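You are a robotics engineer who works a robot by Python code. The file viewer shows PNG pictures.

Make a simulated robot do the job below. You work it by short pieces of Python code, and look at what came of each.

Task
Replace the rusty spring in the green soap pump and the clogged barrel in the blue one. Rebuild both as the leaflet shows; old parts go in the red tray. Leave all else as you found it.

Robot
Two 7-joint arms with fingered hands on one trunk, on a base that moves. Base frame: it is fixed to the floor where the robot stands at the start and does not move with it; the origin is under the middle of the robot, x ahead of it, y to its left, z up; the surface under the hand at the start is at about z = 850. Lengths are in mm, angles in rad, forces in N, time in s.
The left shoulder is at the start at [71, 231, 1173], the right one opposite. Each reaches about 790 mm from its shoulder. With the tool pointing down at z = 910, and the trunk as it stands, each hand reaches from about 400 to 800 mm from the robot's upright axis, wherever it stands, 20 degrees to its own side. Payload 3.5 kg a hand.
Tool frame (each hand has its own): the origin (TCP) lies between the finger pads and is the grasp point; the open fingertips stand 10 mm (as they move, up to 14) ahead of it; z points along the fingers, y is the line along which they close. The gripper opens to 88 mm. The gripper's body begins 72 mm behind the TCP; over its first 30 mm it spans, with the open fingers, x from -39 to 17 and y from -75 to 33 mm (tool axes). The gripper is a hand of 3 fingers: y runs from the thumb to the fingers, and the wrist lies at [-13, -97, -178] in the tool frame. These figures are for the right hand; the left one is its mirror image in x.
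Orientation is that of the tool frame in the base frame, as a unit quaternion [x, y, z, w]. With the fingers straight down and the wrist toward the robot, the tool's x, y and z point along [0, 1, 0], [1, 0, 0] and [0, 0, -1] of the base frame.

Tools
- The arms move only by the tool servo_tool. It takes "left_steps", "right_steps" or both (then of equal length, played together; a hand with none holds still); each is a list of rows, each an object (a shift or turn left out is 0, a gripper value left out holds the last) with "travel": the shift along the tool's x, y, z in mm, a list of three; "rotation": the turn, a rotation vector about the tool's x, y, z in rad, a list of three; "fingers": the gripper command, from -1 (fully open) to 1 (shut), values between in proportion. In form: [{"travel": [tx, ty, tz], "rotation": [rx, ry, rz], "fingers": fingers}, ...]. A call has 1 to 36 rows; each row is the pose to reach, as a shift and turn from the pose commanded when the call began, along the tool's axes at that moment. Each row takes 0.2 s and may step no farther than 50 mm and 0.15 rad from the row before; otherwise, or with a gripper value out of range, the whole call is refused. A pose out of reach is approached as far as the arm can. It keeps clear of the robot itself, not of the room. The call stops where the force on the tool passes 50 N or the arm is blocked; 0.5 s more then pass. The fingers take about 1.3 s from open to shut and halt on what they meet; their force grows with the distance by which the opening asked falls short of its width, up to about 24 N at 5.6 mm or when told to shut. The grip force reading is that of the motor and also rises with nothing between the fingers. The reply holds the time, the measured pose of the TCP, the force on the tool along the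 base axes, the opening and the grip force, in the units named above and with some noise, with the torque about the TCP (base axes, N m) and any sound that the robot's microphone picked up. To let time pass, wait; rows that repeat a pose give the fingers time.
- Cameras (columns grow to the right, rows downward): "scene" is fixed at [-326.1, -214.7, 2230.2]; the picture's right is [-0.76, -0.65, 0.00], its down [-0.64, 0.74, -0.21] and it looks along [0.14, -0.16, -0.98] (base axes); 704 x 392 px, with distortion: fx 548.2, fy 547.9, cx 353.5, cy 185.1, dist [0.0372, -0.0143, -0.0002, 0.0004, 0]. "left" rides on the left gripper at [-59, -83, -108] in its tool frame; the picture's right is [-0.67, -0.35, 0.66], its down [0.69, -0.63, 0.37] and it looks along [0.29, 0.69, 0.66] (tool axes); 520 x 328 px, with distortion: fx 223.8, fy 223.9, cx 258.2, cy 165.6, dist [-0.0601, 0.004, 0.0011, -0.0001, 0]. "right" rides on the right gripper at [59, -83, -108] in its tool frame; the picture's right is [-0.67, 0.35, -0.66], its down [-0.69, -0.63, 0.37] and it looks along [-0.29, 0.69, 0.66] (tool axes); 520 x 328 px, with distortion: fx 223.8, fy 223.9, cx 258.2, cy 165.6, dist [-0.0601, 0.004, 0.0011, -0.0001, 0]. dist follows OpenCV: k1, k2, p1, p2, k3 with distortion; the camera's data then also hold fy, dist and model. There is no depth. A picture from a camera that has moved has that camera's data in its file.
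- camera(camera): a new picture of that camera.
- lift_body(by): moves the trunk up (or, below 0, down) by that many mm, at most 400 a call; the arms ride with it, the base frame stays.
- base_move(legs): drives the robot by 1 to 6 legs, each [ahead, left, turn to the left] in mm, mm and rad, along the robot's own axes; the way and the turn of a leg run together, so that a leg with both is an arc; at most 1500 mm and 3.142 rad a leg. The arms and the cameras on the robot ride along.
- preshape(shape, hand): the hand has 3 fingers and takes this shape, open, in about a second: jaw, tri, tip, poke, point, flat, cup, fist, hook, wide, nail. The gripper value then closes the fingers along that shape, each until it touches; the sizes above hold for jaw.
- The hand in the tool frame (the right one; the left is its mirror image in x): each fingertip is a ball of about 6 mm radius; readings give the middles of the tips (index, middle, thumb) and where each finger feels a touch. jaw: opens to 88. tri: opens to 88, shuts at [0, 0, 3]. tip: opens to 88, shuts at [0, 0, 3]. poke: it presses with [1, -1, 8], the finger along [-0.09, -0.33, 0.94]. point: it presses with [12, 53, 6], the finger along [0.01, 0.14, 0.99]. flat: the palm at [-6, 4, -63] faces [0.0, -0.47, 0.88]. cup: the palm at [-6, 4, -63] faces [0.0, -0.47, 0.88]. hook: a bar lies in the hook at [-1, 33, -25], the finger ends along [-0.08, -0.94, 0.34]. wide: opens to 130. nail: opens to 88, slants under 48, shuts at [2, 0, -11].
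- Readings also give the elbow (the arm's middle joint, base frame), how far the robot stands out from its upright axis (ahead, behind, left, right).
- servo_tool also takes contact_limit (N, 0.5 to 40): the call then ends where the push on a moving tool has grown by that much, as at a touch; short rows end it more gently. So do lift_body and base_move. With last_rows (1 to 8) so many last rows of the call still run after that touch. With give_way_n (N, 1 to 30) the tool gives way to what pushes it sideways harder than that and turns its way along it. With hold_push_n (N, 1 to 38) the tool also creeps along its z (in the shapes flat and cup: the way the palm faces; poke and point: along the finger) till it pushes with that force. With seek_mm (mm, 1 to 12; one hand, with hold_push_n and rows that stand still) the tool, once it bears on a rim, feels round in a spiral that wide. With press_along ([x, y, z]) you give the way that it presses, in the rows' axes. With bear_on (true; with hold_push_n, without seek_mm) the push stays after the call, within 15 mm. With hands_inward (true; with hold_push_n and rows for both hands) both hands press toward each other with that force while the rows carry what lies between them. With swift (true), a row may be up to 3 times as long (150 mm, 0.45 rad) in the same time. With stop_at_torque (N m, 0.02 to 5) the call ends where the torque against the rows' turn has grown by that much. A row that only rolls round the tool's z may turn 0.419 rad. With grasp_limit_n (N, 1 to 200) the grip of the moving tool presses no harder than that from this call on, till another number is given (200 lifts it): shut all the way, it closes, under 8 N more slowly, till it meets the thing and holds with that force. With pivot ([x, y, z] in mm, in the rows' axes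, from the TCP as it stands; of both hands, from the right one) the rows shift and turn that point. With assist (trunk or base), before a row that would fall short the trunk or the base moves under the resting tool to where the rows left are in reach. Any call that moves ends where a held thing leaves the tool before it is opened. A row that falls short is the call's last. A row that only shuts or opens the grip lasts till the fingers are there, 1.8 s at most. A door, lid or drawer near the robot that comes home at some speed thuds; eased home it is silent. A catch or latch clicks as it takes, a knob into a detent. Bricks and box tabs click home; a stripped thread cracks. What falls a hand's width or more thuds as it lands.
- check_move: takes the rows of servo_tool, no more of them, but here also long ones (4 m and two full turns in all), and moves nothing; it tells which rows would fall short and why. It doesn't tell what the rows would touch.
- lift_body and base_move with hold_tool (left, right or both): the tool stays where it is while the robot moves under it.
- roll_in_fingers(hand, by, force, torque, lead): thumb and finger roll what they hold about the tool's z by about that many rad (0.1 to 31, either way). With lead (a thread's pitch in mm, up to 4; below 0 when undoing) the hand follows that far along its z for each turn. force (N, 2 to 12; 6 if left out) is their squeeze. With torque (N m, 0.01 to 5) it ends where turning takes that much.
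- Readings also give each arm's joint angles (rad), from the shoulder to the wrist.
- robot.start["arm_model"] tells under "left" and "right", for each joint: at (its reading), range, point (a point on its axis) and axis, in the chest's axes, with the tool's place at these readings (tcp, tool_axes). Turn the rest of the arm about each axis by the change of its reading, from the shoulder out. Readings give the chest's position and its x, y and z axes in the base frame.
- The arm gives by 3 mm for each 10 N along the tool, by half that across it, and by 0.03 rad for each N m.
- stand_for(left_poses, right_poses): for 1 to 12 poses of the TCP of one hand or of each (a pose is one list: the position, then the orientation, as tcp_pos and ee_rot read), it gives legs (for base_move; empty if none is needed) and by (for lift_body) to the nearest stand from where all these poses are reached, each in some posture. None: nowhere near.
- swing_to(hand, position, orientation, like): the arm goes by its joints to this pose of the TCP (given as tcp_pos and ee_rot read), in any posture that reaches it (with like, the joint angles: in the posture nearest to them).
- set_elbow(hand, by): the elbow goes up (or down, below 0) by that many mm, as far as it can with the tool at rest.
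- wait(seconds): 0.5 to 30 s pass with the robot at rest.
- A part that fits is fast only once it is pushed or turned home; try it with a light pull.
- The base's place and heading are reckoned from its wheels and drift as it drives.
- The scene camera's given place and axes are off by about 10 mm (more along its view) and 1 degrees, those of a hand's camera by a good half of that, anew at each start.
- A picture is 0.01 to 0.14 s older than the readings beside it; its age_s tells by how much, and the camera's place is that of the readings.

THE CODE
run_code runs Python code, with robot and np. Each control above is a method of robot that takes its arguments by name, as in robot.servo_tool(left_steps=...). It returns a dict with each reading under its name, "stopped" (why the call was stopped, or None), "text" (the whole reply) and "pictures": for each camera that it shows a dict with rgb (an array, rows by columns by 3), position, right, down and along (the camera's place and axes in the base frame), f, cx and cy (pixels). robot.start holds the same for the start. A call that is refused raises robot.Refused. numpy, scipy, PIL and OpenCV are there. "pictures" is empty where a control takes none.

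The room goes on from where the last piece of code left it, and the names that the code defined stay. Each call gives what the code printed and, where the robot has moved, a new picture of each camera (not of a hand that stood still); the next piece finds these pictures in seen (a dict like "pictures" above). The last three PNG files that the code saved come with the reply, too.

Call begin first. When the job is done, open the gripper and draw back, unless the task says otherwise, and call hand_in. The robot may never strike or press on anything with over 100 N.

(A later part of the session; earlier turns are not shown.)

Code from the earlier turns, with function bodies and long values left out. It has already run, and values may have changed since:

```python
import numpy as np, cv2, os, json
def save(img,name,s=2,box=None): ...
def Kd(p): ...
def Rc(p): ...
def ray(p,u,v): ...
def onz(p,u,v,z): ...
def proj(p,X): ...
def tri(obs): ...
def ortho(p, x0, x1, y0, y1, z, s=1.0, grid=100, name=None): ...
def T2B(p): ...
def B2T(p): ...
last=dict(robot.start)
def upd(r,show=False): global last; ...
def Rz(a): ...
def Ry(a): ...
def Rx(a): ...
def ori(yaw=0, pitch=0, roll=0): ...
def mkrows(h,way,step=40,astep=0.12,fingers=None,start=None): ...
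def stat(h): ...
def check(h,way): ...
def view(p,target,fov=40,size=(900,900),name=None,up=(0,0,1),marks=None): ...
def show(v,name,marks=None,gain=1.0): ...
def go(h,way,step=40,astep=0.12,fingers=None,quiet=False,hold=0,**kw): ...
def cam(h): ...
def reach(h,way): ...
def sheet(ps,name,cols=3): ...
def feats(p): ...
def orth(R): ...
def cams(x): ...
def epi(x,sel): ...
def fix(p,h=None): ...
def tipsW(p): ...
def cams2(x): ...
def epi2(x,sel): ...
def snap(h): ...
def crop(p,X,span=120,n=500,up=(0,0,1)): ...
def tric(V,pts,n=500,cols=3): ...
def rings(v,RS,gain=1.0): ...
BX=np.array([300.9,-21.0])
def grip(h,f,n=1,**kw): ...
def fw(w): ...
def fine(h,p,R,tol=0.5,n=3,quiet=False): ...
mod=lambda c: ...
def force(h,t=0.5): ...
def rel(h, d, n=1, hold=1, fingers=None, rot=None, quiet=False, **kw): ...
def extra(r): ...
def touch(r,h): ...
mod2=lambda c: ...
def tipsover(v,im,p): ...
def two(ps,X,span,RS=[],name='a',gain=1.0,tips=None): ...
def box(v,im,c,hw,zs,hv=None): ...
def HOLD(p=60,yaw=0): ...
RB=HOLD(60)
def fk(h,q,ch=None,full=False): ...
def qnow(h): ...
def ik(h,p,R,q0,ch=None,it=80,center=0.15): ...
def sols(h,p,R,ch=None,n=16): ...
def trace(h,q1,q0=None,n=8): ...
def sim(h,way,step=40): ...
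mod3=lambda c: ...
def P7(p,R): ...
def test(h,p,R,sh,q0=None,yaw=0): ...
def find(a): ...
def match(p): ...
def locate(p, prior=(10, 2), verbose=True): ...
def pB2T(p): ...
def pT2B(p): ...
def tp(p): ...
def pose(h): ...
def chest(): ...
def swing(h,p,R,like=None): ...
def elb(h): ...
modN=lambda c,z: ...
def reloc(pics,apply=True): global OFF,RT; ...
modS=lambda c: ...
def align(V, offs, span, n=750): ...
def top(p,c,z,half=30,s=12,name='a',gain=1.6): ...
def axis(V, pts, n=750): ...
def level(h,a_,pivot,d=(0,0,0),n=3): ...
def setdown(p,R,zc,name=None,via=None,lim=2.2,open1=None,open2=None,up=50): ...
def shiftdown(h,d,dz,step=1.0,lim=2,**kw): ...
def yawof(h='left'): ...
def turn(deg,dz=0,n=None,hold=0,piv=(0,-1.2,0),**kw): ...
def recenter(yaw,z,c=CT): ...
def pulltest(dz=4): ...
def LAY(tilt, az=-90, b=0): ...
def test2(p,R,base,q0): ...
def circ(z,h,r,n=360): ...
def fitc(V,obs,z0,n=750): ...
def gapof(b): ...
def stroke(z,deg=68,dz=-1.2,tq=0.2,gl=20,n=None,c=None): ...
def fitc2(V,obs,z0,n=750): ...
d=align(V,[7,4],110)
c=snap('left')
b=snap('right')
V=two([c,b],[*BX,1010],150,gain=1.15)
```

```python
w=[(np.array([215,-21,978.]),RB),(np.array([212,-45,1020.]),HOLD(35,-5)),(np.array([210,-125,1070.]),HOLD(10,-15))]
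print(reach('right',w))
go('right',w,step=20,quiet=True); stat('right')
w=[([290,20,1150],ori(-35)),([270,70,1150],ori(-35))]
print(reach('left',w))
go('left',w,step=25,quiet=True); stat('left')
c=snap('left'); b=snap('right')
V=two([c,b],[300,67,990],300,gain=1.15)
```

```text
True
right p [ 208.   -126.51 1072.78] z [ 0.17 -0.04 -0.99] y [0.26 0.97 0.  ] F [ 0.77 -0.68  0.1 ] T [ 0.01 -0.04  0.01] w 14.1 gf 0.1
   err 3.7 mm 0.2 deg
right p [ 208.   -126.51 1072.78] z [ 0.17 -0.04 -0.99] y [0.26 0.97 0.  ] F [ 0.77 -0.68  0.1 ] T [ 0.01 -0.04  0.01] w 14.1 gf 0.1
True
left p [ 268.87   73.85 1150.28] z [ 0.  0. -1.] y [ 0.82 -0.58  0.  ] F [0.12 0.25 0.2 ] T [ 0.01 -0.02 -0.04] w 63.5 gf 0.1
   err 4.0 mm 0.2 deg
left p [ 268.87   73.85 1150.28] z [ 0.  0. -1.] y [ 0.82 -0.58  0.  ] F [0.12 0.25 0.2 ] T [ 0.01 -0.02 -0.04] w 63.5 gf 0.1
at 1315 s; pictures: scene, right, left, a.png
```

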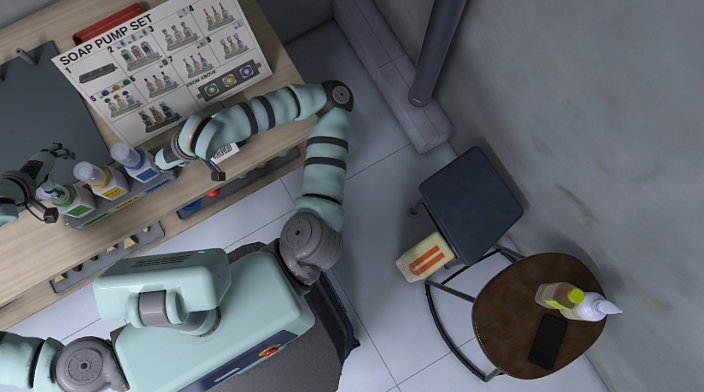

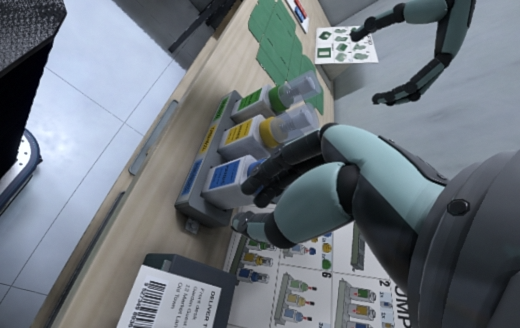

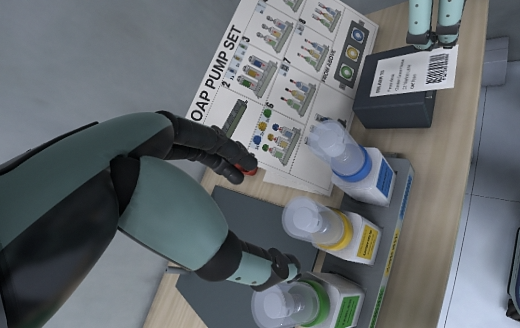

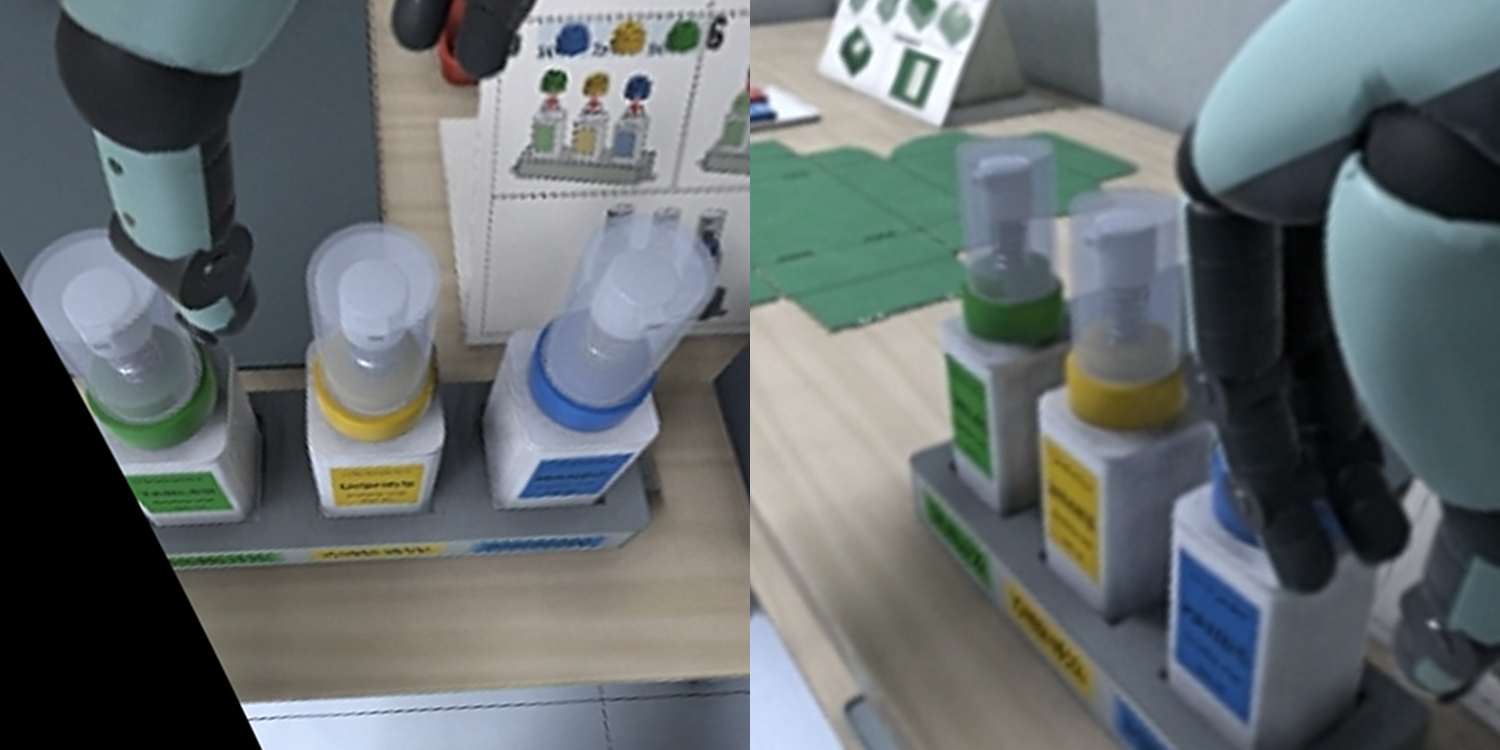

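```python
w=[(np.array([210,-240,1130.]),HOLD(5,-25)),(np.array([190,-367,1200.]),HOLD(5,-40))]
print(reach('right',w))
go('right',w,step=25,fingers=-1,quiet=True); stat('right')
w=[([400,150,1150],ori(-30)),([470,200,1100],ori(-20))]
print(reach('left',w))
go('left',w,step=30,quiet=True)
c1=snap('left')
w=[([520,140,1060],ori(-20)),([540,120,980],ori(-20))]
print(reach('left',w))
go('left',w,step=25,quiet=True)
c2=snap('left')
from PIL import Image
Image.fromarray(np.hstack([cv2.resize(c1['rgb'],(780,492),interpolation=cv2.INTER_CUBIC),cv2.resize(c2['rgb'],(780,492),interpolation=cv2.INTER_CUBIC)])).save('a.png')
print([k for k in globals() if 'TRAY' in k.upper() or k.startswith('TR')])
```

```text
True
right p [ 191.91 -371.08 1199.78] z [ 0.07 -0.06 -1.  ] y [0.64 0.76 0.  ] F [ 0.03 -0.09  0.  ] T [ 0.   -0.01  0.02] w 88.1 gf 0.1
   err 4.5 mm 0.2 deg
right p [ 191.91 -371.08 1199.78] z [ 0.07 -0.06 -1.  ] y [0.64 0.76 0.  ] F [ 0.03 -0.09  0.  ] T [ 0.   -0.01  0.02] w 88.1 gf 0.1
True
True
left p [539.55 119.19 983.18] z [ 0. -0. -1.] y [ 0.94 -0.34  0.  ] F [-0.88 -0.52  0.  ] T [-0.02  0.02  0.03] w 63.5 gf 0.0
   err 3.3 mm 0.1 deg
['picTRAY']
at 1324 s; pictures: scene, right, left, a.png
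```

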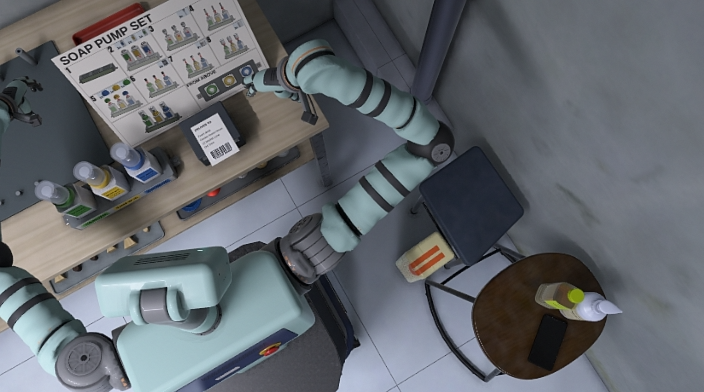

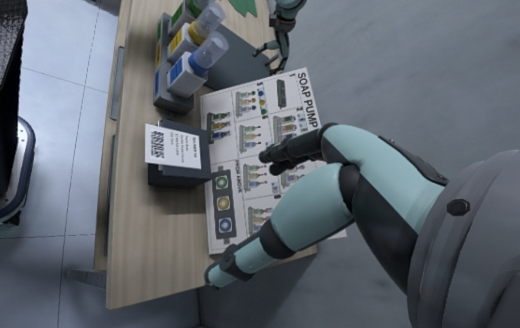

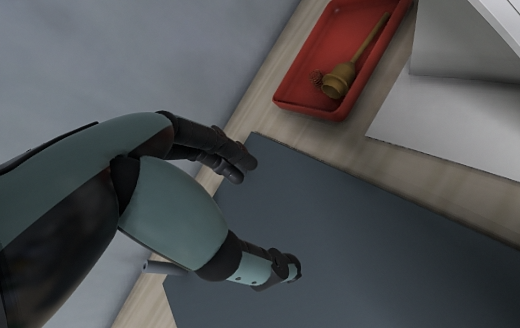

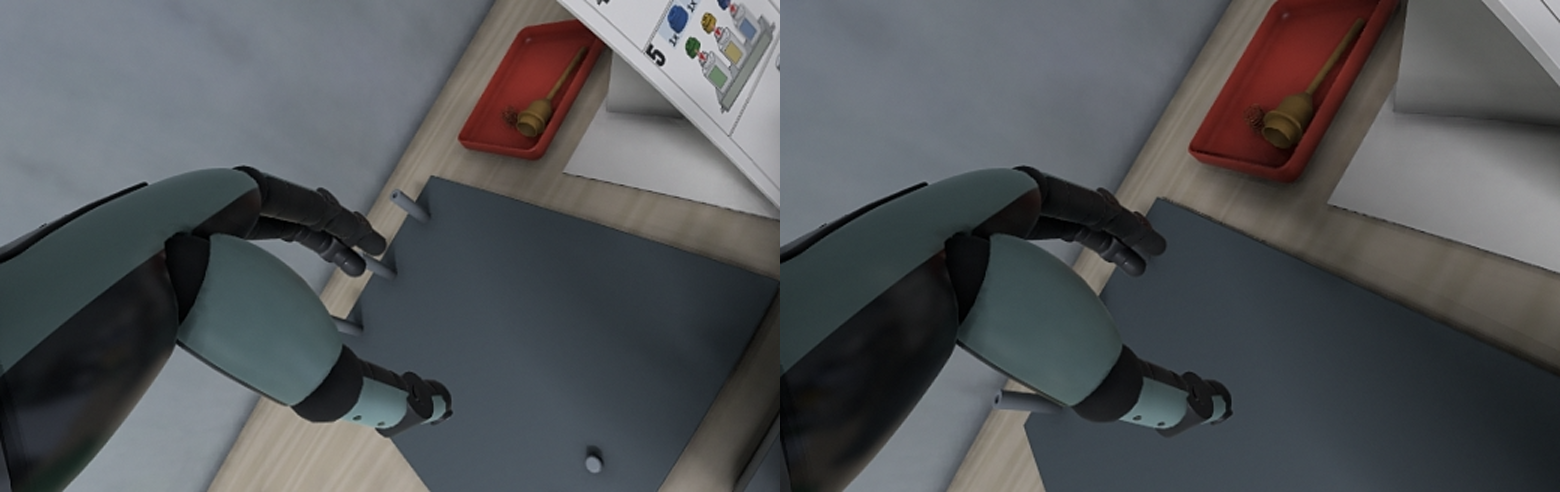

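```python
w=[([520,150,1100],ori(-20)),([420,230,1190],ori(-10)),([270,300,1200],ori(0))]
print(reach('left',w))
go('left',w,step=30,fingers=-1,quiet=True); stat('left')
r=upd(robot.wait(seconds=2)); extra(r)
s=robot.camera(camera='scene')['pictures']['scene']['rgb']
s0=robot.start['pictures']['scene']['rgb']
Image.fromarray(np.hstack([cv2.resize(x[:330,:380],(760,660),interpolation=cv2.INTER_CUBIC) for x in (s0,s)])).save('a.png')
```

```text
True
left p [ 267.67  299.99 1198.68] z [ 0.01  0.   -1.  ] y [ 1.   -0.    0.01] F [0.62 0.96 0.  ] T [0.02 0.05 0.02] w 86.7 gf 0.0
at 1330 s; pictures: scene, left, a.png
```

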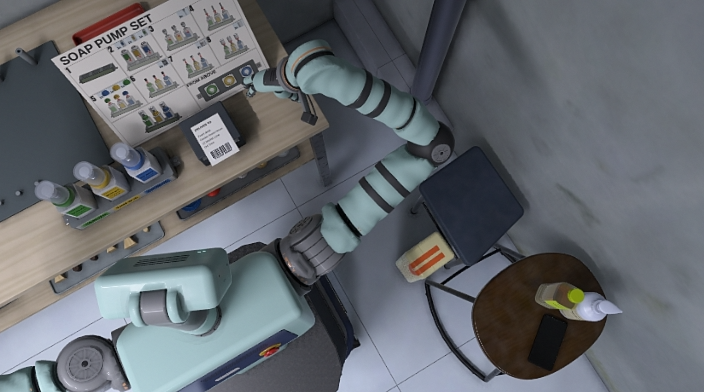

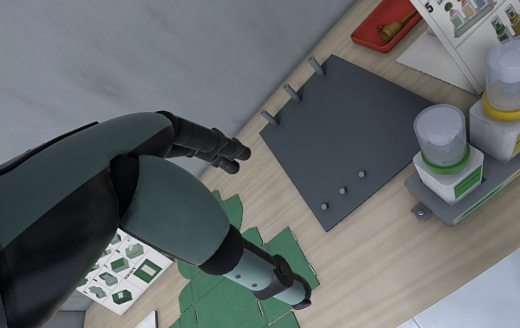

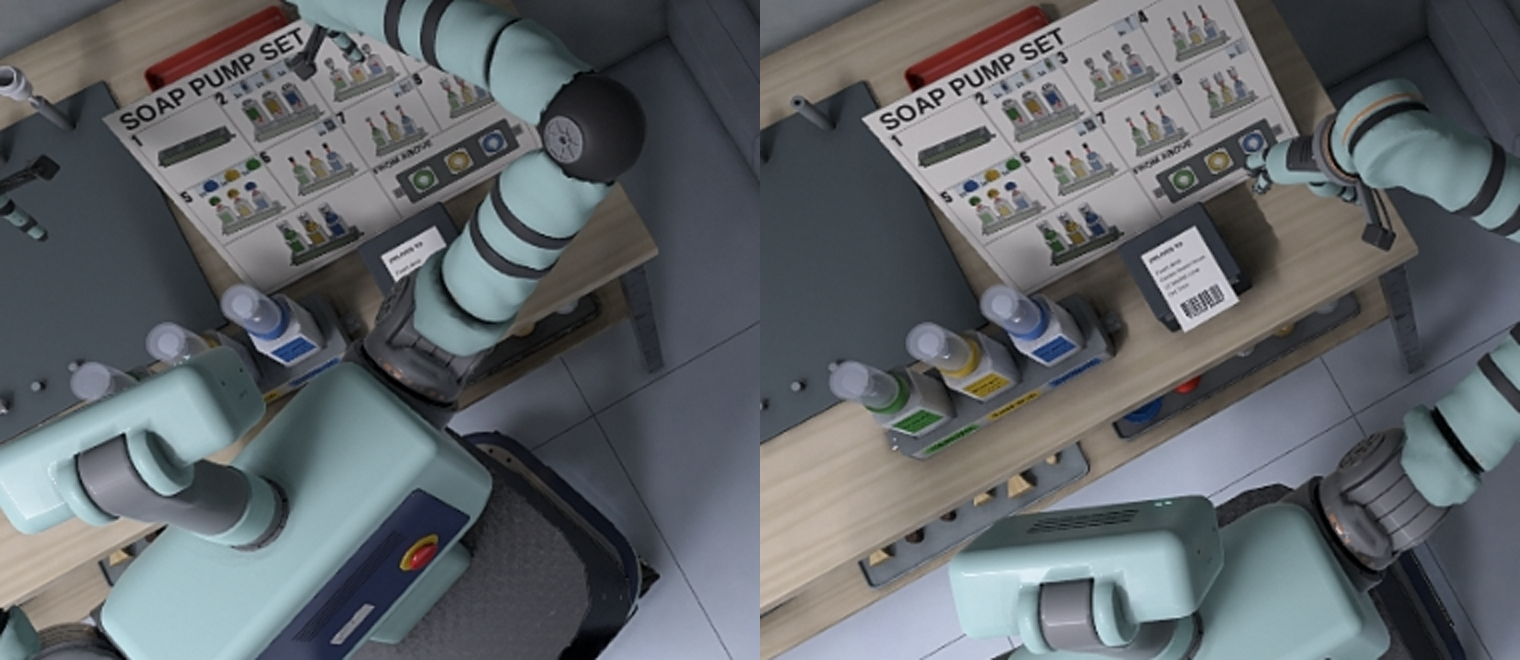

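Request:
hand_in()

```text
Handed in.
```

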